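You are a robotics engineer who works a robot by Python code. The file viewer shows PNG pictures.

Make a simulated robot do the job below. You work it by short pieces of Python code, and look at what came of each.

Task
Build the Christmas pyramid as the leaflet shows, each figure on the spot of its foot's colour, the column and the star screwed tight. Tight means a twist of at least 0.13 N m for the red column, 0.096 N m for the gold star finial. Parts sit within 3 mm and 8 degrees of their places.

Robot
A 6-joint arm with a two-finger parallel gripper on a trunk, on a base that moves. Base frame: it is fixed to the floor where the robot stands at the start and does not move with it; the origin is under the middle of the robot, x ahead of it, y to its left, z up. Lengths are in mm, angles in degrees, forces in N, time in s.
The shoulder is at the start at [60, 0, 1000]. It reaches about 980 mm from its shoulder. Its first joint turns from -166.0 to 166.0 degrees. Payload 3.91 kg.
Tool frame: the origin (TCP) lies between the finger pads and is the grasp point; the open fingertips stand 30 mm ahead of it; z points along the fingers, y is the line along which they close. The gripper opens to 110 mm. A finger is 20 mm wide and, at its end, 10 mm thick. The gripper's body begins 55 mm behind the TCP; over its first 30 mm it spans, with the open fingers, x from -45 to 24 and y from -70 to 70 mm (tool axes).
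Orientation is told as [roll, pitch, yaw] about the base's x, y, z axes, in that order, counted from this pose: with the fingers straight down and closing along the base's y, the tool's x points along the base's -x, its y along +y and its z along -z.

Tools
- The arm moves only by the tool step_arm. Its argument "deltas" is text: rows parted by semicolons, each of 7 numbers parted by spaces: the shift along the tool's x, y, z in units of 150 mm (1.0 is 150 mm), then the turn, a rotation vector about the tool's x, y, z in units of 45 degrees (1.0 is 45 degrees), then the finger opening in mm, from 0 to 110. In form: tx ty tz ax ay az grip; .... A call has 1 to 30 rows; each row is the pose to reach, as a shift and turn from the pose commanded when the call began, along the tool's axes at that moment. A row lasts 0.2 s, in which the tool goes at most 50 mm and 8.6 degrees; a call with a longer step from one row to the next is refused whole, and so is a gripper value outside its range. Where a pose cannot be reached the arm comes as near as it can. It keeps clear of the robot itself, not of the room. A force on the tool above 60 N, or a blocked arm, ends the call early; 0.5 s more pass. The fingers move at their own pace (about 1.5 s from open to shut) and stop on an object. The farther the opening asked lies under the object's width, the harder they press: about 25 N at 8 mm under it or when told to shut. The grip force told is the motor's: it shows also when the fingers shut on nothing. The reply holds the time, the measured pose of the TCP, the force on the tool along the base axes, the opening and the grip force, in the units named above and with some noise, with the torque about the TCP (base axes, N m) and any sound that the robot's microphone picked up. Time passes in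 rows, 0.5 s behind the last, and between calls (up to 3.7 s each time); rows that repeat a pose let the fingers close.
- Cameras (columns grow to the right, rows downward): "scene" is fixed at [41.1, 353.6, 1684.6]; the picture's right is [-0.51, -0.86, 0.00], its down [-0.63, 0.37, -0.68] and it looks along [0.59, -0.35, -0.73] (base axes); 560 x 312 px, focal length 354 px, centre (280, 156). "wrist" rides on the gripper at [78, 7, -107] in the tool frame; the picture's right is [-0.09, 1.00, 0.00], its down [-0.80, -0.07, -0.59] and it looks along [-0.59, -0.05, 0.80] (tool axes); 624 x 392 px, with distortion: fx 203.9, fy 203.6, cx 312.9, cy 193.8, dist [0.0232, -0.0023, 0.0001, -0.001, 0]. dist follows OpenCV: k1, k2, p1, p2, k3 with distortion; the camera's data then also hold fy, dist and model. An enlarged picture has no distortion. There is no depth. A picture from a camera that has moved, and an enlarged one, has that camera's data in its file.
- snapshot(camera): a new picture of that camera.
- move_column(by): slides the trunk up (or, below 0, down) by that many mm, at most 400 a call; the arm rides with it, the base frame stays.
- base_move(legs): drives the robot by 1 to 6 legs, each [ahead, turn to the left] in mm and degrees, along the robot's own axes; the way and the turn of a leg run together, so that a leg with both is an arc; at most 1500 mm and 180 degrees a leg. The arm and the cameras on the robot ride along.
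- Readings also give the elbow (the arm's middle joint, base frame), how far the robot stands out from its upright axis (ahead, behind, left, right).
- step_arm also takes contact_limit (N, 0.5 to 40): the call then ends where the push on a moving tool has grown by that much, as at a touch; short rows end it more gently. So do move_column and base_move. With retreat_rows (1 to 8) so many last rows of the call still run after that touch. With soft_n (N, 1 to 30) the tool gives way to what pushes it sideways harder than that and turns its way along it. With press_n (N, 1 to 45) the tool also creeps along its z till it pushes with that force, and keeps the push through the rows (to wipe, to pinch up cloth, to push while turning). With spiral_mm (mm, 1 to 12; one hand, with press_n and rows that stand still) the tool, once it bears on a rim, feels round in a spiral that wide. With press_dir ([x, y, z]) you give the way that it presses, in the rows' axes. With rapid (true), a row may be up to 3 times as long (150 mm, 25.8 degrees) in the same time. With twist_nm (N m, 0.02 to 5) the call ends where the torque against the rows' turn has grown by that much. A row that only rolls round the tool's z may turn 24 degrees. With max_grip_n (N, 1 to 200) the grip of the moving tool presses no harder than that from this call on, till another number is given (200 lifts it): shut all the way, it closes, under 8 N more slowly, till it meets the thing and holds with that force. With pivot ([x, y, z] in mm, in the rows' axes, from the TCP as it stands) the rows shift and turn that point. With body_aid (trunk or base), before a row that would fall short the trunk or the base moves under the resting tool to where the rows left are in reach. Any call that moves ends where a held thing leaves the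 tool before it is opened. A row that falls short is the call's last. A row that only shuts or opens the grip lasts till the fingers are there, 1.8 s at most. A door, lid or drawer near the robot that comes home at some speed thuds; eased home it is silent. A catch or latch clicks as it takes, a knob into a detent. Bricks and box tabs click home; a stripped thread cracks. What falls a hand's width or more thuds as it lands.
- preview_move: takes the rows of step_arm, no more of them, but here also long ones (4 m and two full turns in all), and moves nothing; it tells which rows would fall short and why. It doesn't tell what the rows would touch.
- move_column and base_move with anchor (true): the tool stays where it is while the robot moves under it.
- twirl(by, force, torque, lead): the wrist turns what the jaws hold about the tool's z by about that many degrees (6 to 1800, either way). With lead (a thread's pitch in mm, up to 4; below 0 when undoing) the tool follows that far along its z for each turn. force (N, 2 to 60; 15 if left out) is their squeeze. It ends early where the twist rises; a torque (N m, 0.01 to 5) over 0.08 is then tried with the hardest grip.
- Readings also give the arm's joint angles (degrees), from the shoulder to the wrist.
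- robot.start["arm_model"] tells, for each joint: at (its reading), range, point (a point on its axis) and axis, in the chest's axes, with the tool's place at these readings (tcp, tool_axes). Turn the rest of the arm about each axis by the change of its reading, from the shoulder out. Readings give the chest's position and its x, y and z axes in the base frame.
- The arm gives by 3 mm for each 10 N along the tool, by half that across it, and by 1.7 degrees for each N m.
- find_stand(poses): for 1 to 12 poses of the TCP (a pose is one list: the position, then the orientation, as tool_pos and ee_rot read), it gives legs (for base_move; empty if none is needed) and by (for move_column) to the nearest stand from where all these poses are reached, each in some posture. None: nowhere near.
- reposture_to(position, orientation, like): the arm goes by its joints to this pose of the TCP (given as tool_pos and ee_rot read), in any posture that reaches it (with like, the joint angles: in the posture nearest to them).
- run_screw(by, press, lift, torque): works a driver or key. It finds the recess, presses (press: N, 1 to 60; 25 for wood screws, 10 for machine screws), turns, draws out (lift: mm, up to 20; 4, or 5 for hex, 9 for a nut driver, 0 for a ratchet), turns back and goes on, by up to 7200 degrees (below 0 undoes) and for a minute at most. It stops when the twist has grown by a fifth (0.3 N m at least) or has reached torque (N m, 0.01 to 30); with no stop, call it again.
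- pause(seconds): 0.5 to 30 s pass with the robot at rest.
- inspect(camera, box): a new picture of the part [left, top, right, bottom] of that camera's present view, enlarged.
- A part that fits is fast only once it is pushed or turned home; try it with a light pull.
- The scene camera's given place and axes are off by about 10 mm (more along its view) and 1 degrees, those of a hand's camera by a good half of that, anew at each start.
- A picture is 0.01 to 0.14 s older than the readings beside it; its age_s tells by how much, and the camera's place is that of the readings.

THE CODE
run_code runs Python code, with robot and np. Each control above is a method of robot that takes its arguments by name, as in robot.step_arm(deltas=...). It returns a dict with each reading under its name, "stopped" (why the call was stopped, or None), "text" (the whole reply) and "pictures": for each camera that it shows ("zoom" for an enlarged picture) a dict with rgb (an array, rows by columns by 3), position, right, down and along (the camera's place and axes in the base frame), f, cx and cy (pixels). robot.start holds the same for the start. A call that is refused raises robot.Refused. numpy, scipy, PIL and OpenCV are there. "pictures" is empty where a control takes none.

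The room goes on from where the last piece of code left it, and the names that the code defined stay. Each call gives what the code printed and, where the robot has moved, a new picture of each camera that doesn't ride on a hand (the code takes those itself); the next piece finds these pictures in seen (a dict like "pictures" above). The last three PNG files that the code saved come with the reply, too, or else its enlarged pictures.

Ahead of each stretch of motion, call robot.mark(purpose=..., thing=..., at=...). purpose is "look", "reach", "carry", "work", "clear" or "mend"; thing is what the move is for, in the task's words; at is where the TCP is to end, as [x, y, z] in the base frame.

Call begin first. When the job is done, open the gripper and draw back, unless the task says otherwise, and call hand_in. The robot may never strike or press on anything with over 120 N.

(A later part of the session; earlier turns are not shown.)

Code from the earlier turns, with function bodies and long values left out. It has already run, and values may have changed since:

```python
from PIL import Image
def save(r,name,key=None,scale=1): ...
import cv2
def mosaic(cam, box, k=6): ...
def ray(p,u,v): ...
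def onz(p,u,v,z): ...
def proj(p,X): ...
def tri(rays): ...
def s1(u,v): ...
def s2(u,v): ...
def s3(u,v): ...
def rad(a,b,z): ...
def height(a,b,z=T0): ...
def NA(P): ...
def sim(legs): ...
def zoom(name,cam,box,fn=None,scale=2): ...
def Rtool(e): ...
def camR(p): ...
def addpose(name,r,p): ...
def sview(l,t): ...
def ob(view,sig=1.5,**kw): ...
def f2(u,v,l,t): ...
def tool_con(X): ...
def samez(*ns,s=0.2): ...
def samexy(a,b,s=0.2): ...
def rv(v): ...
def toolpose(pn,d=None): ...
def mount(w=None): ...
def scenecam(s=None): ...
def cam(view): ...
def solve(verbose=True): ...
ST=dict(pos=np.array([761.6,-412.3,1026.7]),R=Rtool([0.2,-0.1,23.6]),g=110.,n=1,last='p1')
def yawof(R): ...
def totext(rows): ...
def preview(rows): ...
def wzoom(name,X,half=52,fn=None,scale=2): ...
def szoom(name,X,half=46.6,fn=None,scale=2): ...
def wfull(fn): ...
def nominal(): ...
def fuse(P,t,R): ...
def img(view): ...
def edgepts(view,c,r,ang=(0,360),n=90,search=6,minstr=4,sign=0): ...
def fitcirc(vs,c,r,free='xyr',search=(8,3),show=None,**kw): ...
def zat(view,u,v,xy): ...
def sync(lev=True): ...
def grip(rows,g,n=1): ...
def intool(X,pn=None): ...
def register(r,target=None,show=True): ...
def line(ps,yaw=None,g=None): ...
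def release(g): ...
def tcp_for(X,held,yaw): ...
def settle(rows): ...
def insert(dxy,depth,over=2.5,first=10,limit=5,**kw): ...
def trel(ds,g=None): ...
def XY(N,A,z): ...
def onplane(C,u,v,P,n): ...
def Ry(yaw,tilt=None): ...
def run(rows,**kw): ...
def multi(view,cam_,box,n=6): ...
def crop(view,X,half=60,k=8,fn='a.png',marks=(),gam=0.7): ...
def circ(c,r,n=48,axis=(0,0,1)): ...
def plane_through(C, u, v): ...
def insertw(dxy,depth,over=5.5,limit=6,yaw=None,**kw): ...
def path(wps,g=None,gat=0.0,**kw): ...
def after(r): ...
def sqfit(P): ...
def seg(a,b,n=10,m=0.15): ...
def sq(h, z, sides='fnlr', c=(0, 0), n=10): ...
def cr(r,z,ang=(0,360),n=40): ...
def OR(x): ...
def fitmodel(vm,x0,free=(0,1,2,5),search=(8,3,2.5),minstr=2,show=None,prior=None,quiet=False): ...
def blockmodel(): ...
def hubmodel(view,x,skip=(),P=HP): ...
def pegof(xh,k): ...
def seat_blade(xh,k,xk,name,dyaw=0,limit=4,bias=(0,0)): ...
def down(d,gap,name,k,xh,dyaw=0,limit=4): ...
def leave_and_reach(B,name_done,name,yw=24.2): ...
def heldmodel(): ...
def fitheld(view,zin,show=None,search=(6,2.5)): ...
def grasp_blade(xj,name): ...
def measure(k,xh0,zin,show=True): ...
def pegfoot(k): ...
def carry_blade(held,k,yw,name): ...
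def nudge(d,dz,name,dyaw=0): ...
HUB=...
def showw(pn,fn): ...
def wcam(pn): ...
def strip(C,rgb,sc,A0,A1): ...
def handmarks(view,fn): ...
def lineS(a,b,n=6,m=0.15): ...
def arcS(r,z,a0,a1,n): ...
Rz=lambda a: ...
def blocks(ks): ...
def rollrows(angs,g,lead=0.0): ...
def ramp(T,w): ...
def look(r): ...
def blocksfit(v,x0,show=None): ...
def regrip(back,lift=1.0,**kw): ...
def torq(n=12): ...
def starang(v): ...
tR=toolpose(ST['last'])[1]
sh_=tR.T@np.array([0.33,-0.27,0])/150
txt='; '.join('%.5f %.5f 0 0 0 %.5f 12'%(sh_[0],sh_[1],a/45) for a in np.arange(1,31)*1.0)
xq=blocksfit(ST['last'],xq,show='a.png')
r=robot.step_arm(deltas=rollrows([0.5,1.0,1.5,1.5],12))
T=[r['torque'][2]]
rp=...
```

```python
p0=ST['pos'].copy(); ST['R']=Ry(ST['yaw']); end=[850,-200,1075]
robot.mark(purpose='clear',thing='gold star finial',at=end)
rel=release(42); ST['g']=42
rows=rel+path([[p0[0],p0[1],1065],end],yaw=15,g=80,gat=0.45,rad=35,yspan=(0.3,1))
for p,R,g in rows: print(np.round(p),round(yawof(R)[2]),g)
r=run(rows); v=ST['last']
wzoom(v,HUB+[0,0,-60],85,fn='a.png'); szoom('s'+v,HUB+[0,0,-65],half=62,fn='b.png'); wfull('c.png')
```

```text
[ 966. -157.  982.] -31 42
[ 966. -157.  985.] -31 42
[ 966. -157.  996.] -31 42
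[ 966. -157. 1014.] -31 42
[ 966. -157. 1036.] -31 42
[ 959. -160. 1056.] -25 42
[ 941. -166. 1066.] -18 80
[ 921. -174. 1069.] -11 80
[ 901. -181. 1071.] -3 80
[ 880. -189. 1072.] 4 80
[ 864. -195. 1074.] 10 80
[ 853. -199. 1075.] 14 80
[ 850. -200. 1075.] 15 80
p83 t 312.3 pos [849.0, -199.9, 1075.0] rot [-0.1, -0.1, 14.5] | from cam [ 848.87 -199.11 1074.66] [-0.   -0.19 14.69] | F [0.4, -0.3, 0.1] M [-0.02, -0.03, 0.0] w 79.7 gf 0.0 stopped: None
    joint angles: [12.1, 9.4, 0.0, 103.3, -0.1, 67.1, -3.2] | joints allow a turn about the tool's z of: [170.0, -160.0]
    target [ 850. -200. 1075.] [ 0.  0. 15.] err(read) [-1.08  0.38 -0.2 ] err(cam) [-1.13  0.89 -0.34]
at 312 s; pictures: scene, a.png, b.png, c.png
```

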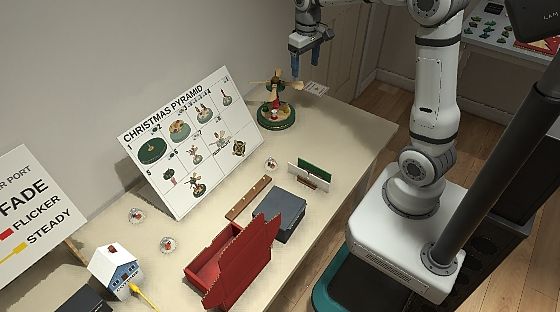

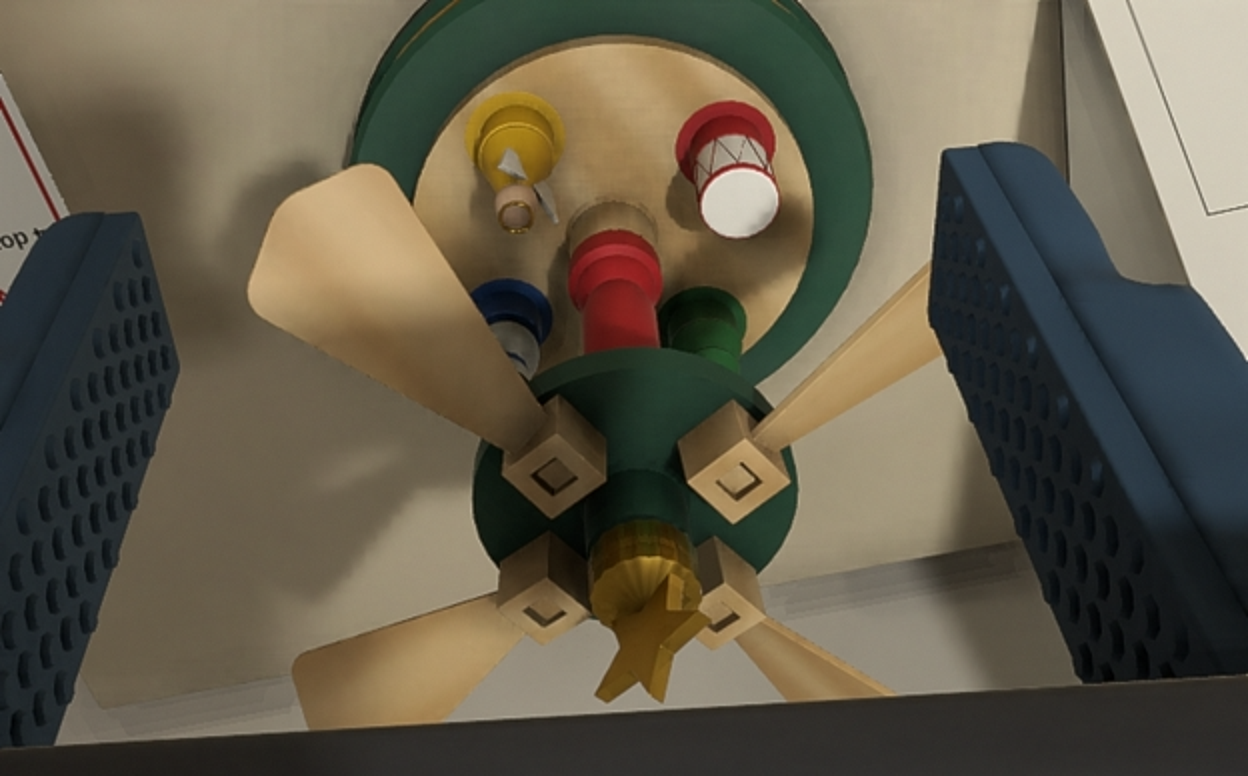

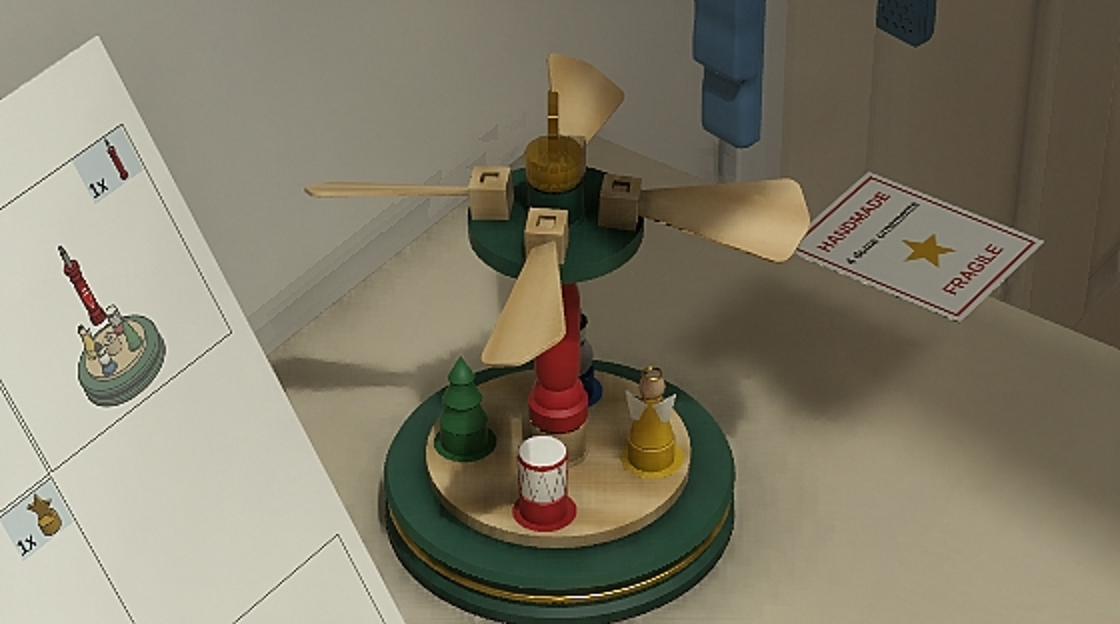

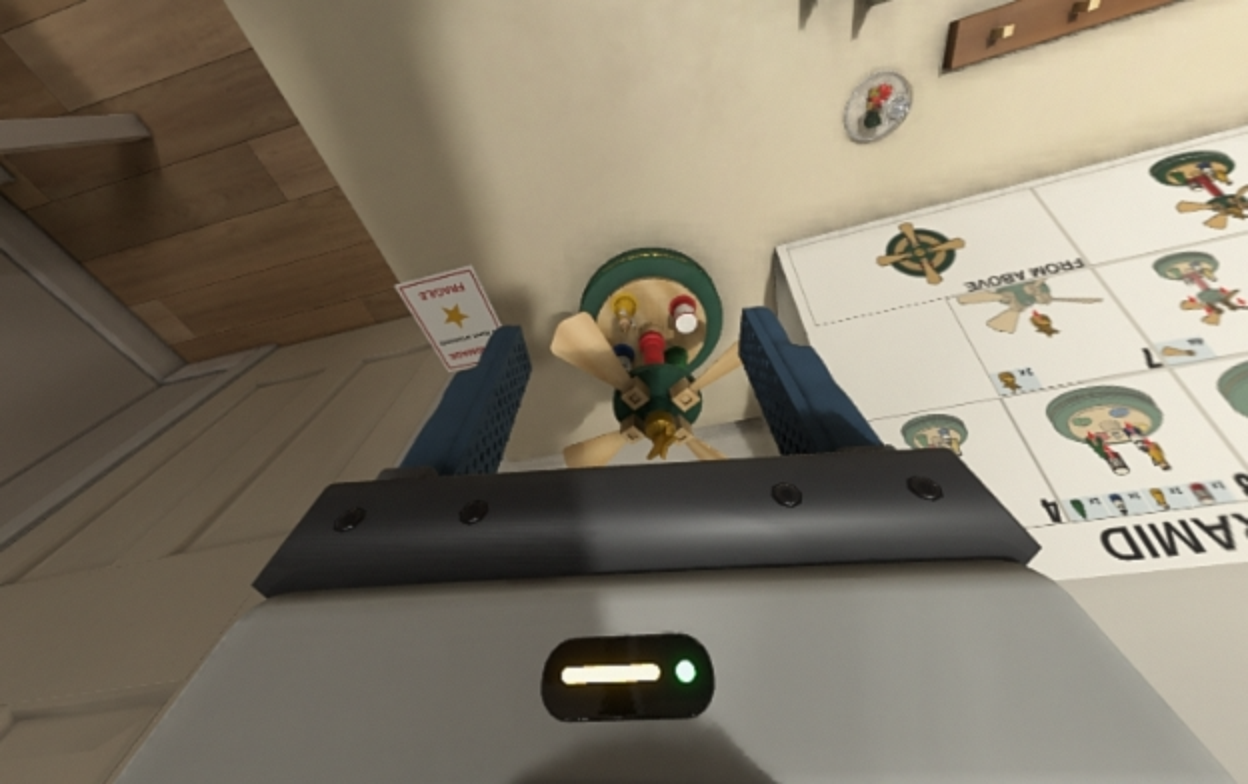

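```python
a0=robot.start['pictures']['scene']['rgb']; a1=robot.snapshot(camera='scene')['pictures']['scene']['rgb']
Image.fromarray(cv2.resize(np.vstack([a0,a1]),None,fx=2,fy=2,interpolation=cv2.INTER_CUBIC)).save('a.png')
z=robot.inspect(camera='wrist',box=[420,60,624,200])['pictures']['zoom']['rgb']
Image.fromarray(cv2.resize(np.ascontiguousarray(z[::-1,::-1]),None,fx=2,fy=2,interpolation=cv2.INTER_CUBIC)).save('b.png')
wzoom('p83s',HUB+[0,0,15],52)
Ms=lineS([-14.2,2,28.7],[-3.6,2,29.0],8)+lineS([-3.5,2,29.2],[0,2,39.2],8)+lineS([-3.5,-2,29.2],[0,-2,39.2],8)+lineS([3.5,-2,29.2],[0,-2,39.2],8)+lineS([4,-2,29],[14.2,-2,28.7],8)+lineS([0,-2,39.2],[0,2,39.2],5)+lineS([14.3,-2,28.6],[14.3,2,28.6],5)+lineS([-14.3,-2,28.6],[-14.3,2,28.6],5)
xf=fitmodel([('p83s',Ms)],[967,-157,948.4,0,0,-30.4],free=(0,1,5),search=(12,5,2.5),show='c.png')
```

```text
fit [ 967.22 -156.35  948.4     0.      0.    -29.2 ] n 49 of 55 inl 38 med 0.5
at 312 s; pictures: a.png, b.png, c.png
```

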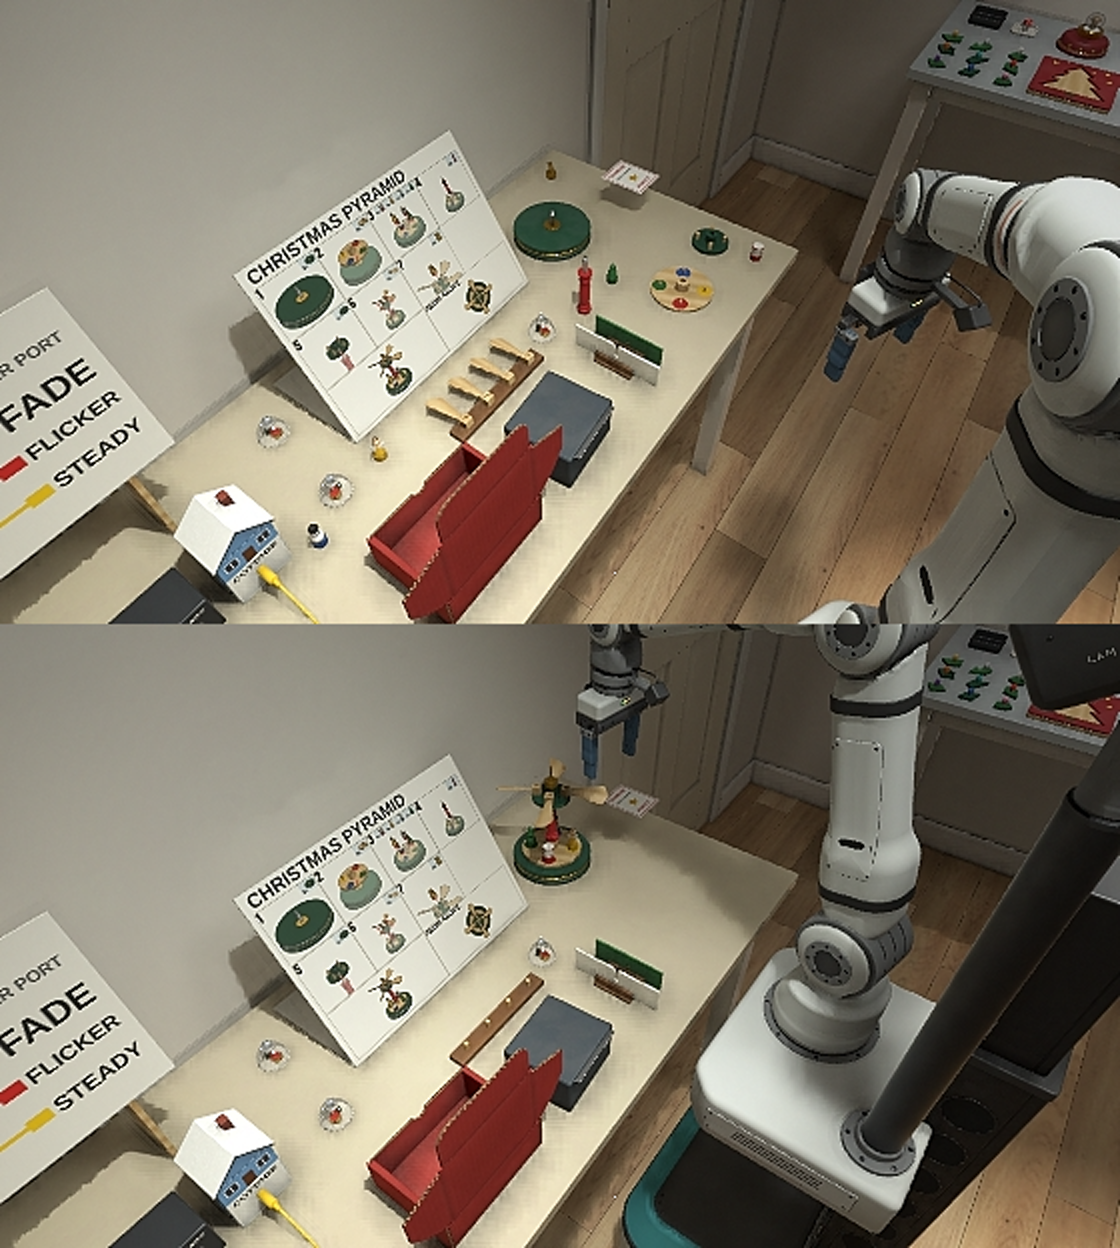

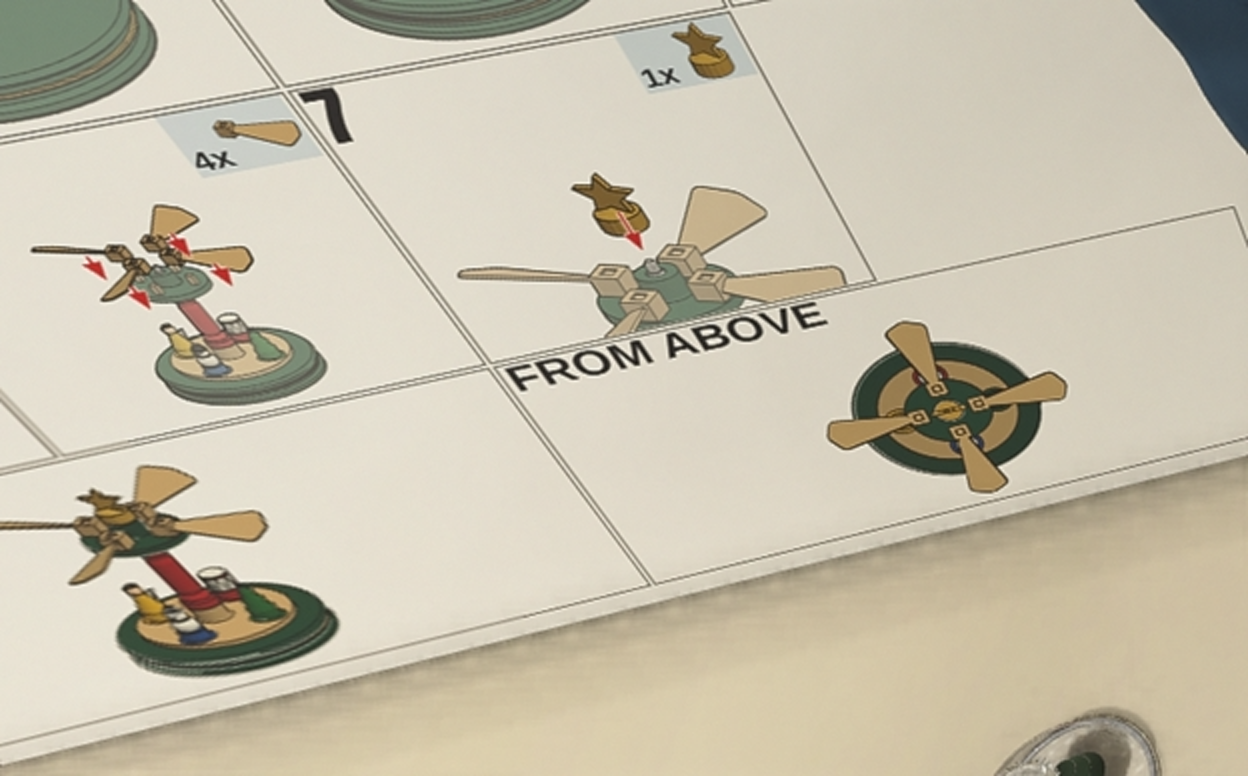

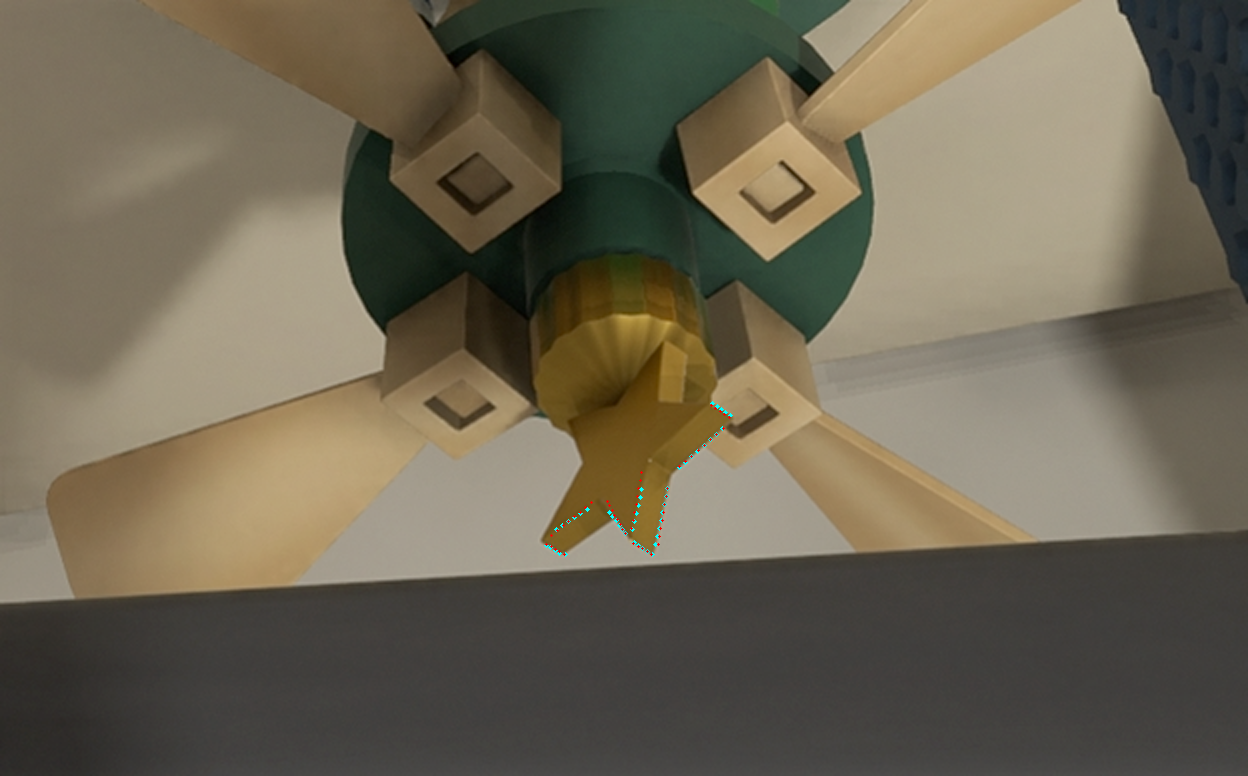

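Request:
hand_in()

```text
Handed in.
```

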